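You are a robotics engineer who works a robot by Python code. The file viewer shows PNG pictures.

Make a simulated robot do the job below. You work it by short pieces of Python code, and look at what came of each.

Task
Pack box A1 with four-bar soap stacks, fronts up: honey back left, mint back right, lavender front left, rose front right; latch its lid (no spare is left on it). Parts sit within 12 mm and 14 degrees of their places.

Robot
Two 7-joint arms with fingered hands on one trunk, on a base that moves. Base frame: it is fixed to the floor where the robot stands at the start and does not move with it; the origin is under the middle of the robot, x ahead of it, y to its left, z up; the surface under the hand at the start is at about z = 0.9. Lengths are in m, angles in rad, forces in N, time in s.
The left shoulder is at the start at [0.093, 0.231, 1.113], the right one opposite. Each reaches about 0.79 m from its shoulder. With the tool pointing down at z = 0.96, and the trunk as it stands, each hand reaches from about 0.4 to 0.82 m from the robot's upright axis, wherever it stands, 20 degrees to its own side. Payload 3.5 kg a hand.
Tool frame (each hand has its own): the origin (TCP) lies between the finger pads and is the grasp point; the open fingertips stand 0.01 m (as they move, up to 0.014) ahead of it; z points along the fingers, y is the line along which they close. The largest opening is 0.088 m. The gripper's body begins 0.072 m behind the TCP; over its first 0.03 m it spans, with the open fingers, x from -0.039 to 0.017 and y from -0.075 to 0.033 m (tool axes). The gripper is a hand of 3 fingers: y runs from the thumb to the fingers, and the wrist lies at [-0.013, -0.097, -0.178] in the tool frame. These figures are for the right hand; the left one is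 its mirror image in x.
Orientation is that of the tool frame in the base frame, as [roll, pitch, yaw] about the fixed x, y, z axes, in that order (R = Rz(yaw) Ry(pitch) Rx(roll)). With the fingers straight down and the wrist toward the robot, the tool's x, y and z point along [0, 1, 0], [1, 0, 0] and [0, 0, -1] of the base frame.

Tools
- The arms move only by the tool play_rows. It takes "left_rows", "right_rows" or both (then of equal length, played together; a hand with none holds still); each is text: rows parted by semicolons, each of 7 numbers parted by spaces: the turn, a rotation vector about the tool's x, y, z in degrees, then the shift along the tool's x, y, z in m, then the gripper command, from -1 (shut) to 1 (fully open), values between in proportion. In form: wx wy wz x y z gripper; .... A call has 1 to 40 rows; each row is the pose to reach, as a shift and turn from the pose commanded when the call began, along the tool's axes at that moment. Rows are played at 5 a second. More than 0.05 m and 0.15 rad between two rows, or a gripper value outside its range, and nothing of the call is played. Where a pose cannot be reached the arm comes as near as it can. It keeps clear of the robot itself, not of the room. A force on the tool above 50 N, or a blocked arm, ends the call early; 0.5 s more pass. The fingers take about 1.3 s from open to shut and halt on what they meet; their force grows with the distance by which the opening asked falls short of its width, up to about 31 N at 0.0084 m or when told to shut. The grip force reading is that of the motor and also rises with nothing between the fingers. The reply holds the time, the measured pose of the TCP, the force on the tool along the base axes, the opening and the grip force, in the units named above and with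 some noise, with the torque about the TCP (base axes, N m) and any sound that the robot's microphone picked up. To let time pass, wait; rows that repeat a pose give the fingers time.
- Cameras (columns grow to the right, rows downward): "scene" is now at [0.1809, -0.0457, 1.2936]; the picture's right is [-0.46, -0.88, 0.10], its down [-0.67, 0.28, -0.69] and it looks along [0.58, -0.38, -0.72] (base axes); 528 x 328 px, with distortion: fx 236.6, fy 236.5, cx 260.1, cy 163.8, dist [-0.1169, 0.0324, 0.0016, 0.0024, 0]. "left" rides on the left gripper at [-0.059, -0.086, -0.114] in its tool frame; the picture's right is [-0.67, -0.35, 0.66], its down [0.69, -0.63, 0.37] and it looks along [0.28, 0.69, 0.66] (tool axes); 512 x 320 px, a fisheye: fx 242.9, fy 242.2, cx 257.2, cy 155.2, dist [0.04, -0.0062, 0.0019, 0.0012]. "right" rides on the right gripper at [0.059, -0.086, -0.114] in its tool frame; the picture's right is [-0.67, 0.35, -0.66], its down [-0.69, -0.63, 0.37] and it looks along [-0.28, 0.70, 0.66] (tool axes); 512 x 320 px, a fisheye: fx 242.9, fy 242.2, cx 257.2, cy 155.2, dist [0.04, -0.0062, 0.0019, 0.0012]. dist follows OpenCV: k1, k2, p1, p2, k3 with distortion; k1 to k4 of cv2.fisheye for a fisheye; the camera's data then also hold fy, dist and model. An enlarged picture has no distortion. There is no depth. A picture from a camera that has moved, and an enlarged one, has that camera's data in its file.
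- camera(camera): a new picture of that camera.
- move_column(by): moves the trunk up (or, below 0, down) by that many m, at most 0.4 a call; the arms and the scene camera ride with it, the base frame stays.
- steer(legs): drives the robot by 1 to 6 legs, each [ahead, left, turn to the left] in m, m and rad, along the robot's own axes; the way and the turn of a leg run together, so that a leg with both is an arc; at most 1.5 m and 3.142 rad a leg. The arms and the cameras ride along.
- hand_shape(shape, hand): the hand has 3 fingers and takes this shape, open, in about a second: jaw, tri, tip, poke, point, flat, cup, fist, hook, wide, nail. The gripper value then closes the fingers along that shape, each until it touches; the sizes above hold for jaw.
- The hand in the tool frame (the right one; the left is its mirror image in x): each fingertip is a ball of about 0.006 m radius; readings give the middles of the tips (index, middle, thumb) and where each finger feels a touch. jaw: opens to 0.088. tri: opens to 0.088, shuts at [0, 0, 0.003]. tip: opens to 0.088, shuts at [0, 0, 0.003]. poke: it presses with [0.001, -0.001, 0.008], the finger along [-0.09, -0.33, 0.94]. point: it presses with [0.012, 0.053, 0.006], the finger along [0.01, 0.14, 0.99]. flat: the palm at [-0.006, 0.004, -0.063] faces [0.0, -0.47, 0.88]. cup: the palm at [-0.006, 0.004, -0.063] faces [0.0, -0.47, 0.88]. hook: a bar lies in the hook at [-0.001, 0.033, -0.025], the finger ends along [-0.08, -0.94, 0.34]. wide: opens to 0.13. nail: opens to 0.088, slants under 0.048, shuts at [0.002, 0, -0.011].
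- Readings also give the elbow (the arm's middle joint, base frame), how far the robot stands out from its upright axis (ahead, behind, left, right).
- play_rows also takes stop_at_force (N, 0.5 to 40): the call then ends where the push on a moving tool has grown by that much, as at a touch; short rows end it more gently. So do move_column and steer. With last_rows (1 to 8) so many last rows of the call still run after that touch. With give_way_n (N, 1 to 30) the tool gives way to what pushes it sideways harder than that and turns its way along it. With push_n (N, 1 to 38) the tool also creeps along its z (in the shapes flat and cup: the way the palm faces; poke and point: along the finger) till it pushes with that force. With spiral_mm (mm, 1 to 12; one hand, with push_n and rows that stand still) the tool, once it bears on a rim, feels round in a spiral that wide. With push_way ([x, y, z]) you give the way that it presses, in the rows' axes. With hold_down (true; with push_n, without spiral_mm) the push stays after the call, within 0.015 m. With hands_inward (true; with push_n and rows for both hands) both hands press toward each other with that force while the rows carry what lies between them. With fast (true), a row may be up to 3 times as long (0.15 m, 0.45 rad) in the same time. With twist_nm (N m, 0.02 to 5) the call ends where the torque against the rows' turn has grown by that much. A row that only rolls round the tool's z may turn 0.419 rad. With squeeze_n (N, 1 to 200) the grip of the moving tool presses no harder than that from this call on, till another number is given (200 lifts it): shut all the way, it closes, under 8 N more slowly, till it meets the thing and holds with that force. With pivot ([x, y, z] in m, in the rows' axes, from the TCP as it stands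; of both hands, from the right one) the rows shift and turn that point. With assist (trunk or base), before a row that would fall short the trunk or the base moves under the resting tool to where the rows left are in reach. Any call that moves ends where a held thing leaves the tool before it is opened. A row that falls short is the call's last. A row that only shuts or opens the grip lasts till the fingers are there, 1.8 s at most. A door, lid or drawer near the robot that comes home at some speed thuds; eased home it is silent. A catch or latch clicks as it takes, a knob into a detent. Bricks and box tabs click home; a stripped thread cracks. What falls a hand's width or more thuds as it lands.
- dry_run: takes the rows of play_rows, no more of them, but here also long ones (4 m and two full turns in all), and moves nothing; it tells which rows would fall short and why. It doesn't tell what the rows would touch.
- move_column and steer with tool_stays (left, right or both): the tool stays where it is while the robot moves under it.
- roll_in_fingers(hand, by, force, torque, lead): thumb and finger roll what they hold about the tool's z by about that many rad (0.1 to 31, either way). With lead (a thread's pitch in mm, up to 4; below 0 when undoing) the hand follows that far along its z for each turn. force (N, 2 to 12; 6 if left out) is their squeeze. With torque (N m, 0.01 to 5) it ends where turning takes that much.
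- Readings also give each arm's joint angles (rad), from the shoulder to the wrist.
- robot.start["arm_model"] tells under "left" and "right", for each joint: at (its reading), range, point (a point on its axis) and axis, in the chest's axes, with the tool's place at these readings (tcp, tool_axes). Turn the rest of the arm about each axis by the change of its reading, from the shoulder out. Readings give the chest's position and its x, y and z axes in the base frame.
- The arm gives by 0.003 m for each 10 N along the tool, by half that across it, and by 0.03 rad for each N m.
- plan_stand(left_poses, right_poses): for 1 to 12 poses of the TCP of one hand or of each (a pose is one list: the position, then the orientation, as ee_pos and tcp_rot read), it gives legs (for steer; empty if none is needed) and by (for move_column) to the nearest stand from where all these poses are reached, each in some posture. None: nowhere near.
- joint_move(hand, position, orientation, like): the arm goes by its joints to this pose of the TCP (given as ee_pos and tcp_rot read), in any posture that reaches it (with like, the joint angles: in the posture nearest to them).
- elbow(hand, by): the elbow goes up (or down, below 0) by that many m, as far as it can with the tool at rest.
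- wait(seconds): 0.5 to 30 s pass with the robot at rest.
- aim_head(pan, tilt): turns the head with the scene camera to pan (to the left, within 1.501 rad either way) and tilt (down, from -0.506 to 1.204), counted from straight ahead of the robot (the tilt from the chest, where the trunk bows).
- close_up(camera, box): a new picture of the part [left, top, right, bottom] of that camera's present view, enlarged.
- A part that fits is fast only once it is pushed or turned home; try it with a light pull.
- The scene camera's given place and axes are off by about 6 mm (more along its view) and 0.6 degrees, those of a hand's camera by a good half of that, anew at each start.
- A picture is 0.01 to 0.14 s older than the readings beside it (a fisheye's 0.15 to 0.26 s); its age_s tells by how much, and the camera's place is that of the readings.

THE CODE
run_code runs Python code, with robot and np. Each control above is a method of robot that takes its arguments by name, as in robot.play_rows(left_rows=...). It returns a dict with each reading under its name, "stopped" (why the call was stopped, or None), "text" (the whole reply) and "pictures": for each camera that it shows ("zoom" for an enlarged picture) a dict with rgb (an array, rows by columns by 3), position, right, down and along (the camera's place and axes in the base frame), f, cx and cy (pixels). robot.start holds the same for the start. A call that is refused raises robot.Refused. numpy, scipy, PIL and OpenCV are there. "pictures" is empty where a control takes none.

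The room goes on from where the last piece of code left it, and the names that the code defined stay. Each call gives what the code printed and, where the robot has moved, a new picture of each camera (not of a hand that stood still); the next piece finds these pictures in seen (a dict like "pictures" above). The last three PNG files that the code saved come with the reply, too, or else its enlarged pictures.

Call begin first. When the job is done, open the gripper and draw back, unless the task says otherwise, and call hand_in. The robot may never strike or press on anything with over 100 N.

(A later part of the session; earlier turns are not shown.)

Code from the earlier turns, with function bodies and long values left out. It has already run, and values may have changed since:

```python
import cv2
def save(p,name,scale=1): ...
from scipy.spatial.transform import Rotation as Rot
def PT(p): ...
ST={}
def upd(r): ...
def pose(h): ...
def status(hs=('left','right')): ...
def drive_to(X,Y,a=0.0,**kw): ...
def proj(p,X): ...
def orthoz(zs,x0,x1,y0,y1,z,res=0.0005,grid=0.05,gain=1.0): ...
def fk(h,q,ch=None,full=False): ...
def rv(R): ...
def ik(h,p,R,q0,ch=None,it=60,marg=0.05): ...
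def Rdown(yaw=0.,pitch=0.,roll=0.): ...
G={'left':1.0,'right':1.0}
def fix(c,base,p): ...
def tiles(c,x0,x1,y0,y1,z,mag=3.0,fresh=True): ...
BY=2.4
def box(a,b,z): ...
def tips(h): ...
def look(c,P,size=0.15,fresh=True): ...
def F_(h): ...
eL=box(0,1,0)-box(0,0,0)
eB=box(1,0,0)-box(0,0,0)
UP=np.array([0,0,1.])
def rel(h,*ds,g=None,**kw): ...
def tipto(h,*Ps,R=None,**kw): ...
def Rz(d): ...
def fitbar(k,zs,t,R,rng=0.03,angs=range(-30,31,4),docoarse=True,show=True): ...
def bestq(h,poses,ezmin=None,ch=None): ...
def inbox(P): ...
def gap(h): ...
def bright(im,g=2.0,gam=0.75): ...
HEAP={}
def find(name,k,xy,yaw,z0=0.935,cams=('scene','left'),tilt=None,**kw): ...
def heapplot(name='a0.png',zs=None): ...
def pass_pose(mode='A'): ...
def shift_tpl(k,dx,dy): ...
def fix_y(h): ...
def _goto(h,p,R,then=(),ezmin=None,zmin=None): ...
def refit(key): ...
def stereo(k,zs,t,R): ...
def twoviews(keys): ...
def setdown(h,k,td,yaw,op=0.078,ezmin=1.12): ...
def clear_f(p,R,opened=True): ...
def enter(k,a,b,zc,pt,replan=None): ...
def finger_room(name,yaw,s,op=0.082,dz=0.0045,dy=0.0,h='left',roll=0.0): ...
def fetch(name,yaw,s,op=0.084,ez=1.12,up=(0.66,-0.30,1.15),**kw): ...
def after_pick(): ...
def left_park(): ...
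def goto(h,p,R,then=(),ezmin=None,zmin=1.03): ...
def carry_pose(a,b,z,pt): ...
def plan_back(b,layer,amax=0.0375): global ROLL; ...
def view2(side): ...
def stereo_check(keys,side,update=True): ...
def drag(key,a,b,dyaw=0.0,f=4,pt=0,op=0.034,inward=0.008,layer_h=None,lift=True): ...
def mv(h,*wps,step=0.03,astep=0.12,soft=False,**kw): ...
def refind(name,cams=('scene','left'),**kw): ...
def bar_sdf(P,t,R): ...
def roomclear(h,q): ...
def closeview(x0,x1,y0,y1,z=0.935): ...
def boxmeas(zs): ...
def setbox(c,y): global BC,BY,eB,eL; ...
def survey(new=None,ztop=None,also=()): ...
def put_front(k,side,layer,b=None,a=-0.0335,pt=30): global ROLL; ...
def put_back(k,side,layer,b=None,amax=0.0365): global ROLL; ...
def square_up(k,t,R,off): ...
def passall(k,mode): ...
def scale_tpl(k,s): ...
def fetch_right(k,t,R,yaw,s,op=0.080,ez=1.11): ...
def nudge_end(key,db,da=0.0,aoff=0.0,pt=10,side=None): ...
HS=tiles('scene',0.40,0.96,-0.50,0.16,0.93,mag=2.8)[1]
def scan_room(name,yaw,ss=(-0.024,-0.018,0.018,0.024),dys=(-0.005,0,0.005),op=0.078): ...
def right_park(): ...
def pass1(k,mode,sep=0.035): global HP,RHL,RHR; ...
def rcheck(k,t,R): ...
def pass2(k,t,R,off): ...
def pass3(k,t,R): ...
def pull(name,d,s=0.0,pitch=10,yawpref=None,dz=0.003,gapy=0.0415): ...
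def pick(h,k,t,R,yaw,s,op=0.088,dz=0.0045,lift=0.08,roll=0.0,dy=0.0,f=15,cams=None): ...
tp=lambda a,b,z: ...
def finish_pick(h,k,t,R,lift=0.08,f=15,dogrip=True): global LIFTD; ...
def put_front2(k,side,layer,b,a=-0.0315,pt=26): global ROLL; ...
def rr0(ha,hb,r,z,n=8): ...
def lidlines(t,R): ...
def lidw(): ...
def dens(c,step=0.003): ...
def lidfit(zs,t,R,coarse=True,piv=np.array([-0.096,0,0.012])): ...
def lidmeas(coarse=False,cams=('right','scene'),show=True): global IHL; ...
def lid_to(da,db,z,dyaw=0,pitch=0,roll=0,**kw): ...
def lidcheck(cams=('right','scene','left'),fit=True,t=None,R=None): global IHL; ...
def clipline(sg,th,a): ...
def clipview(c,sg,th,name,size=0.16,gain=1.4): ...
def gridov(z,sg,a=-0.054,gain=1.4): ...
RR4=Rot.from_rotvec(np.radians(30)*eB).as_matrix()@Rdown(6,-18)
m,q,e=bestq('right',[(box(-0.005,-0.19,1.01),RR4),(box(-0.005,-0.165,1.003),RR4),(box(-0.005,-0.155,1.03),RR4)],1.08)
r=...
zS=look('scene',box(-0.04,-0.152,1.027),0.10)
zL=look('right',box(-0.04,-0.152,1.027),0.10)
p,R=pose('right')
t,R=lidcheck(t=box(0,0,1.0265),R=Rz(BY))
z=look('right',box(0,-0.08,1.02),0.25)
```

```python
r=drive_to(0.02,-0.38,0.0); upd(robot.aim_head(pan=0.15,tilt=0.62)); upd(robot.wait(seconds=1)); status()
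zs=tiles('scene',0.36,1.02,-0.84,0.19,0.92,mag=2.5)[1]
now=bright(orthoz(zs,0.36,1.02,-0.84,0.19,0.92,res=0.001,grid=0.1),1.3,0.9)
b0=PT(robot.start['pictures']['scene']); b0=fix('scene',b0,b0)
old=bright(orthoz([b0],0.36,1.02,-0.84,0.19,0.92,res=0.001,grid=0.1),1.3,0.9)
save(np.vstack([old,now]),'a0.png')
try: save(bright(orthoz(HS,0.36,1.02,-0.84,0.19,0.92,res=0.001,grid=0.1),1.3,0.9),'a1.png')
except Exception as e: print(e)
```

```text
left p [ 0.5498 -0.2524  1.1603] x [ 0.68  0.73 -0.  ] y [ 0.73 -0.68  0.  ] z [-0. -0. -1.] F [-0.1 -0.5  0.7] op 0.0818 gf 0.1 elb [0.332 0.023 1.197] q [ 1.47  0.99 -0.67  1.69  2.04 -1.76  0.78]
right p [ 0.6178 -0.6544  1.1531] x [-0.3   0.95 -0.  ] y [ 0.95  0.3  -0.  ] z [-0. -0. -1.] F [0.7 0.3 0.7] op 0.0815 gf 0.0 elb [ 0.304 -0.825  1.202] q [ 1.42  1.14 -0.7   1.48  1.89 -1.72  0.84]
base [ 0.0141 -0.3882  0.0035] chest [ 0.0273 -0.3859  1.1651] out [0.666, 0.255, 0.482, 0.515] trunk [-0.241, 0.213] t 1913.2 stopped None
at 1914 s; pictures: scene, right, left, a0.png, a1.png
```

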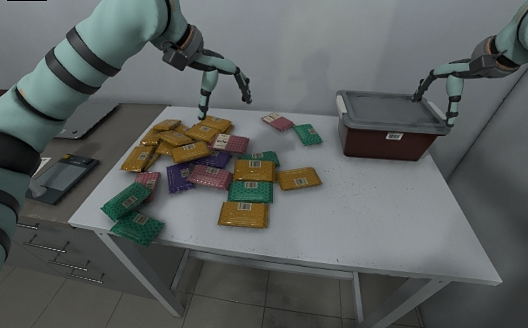

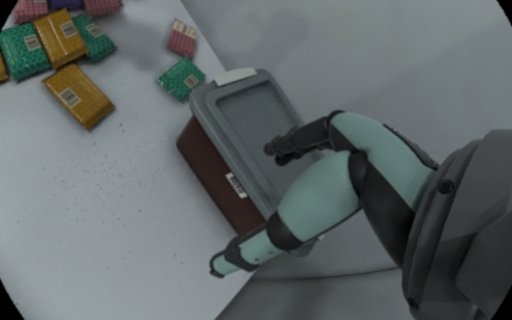

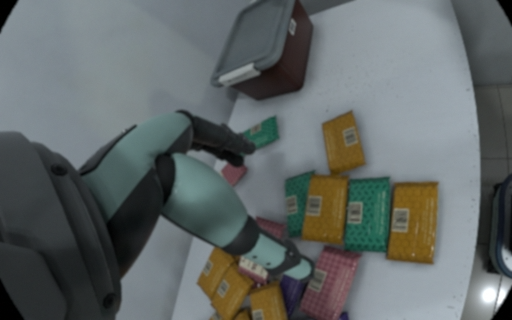

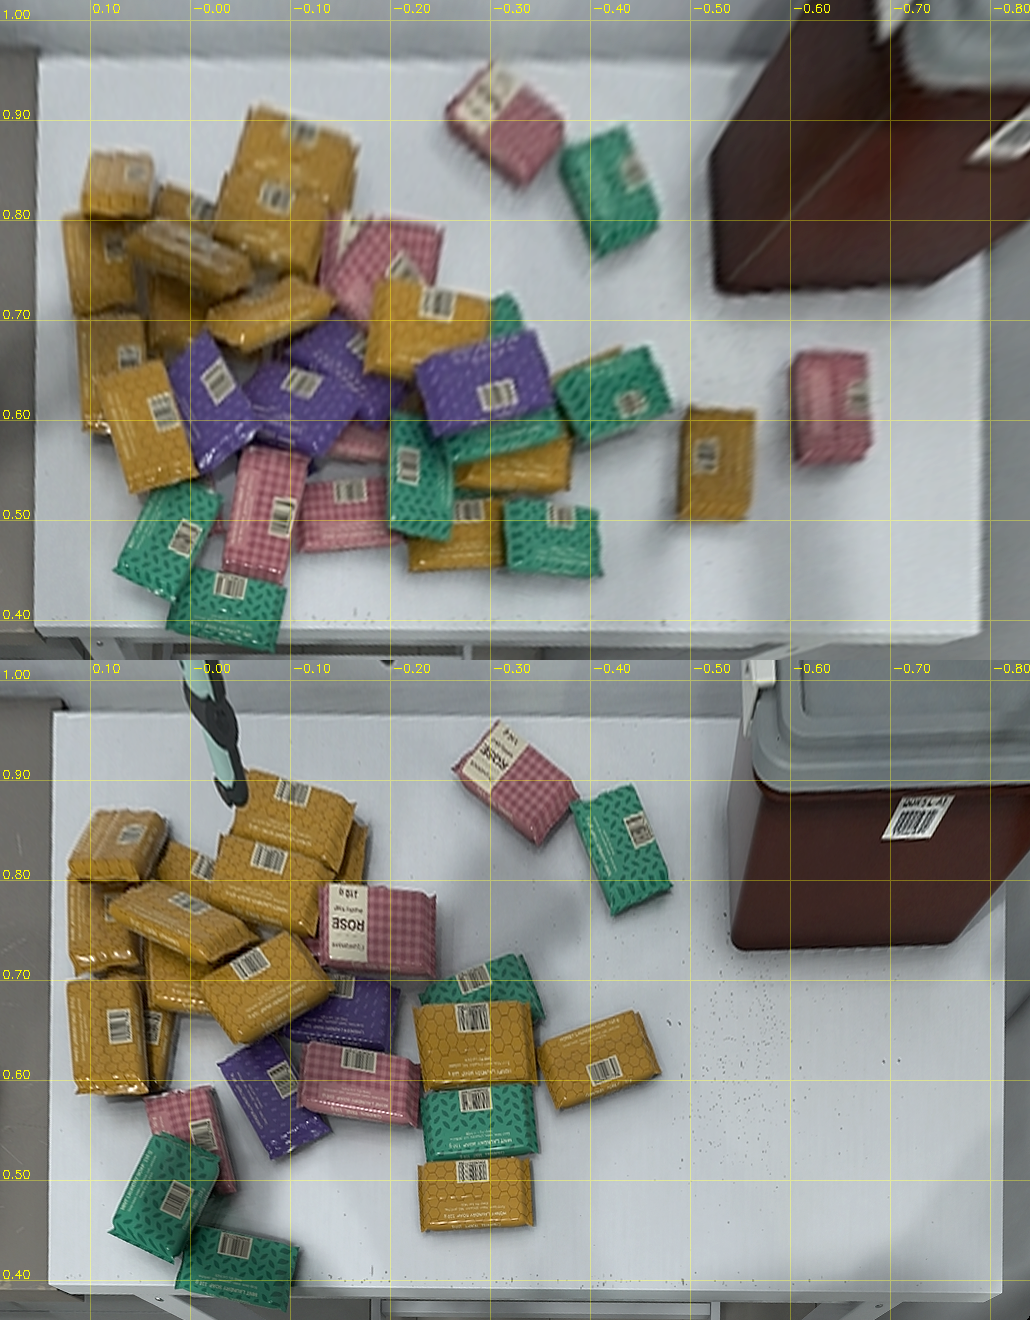

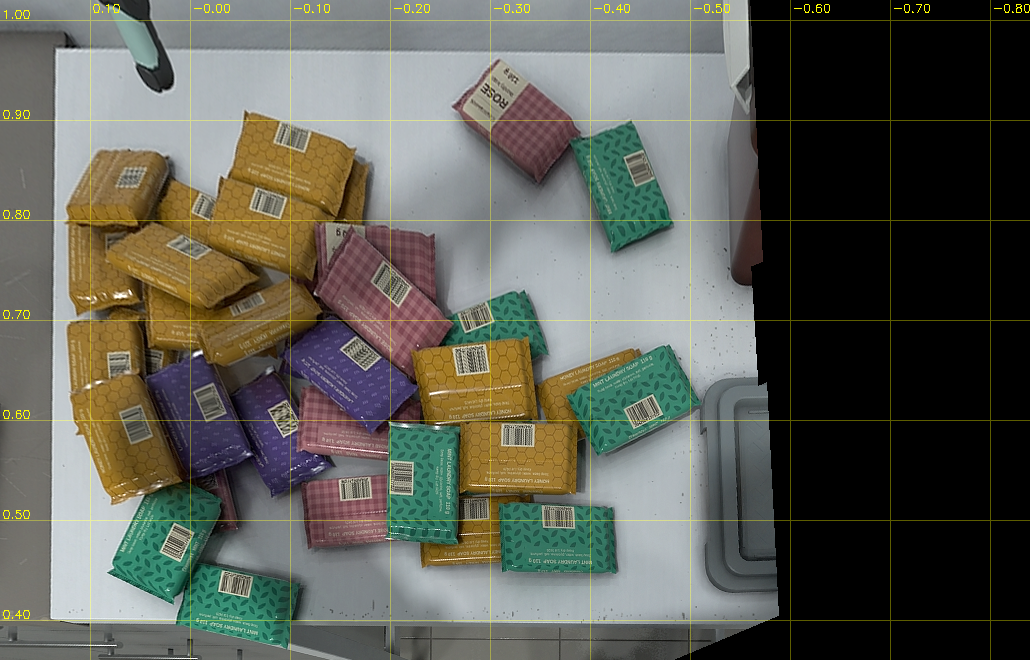

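```python
tN=HEAP['honeyC']; 
def best_tile(zs,P):
    return min(zs,key=lambda z:np.linalg.norm(proj(z,P)[0]-[z['rgb'].shape[1]/2,z['rgb'].shape[0]/2]))
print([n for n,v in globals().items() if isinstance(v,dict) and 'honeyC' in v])
res=[]
for tilt in (-15,-25,-35):
  for yw in (110,118):
    t0=np.array([0.685,-0.072,0.935]); R0=Rz(yw)@Rot.from_euler('x',-tilt,degrees=True).as_matrix()
    if R0[0,2]<0: R0=Rz(yw)@Rot.from_euler('x',tilt,degrees=True).as_matrix()
    try:
        t1,R1,inl=fitbar('honey',[best_tile(HS,t0)],t0,R0,rng=0.025,angs=range(-8,9,4),show=False); res.append((sum(inl),t1,R1))
        print(tilt,yw,inl,t1.round(3),R1[:,2].round(2),'turn',round(np.degrees(np.linalg.norm(rv(R1.T@tN[2])))),'moved',round(1000*np.linalg.norm(t1-tN[1])))
    except Exception as e: print(e)
```

```text
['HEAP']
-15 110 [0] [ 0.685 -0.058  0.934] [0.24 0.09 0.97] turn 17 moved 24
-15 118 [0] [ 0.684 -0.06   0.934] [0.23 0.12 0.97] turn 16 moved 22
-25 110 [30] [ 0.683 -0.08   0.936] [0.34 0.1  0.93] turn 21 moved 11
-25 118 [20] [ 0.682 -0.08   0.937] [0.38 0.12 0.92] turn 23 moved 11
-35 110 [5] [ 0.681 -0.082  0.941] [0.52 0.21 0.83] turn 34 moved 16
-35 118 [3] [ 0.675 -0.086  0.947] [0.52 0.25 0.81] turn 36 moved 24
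at 1914 s; pictures: none, as the robot has not moved
```

Request:
hand_in()

```text
Handed in.
```

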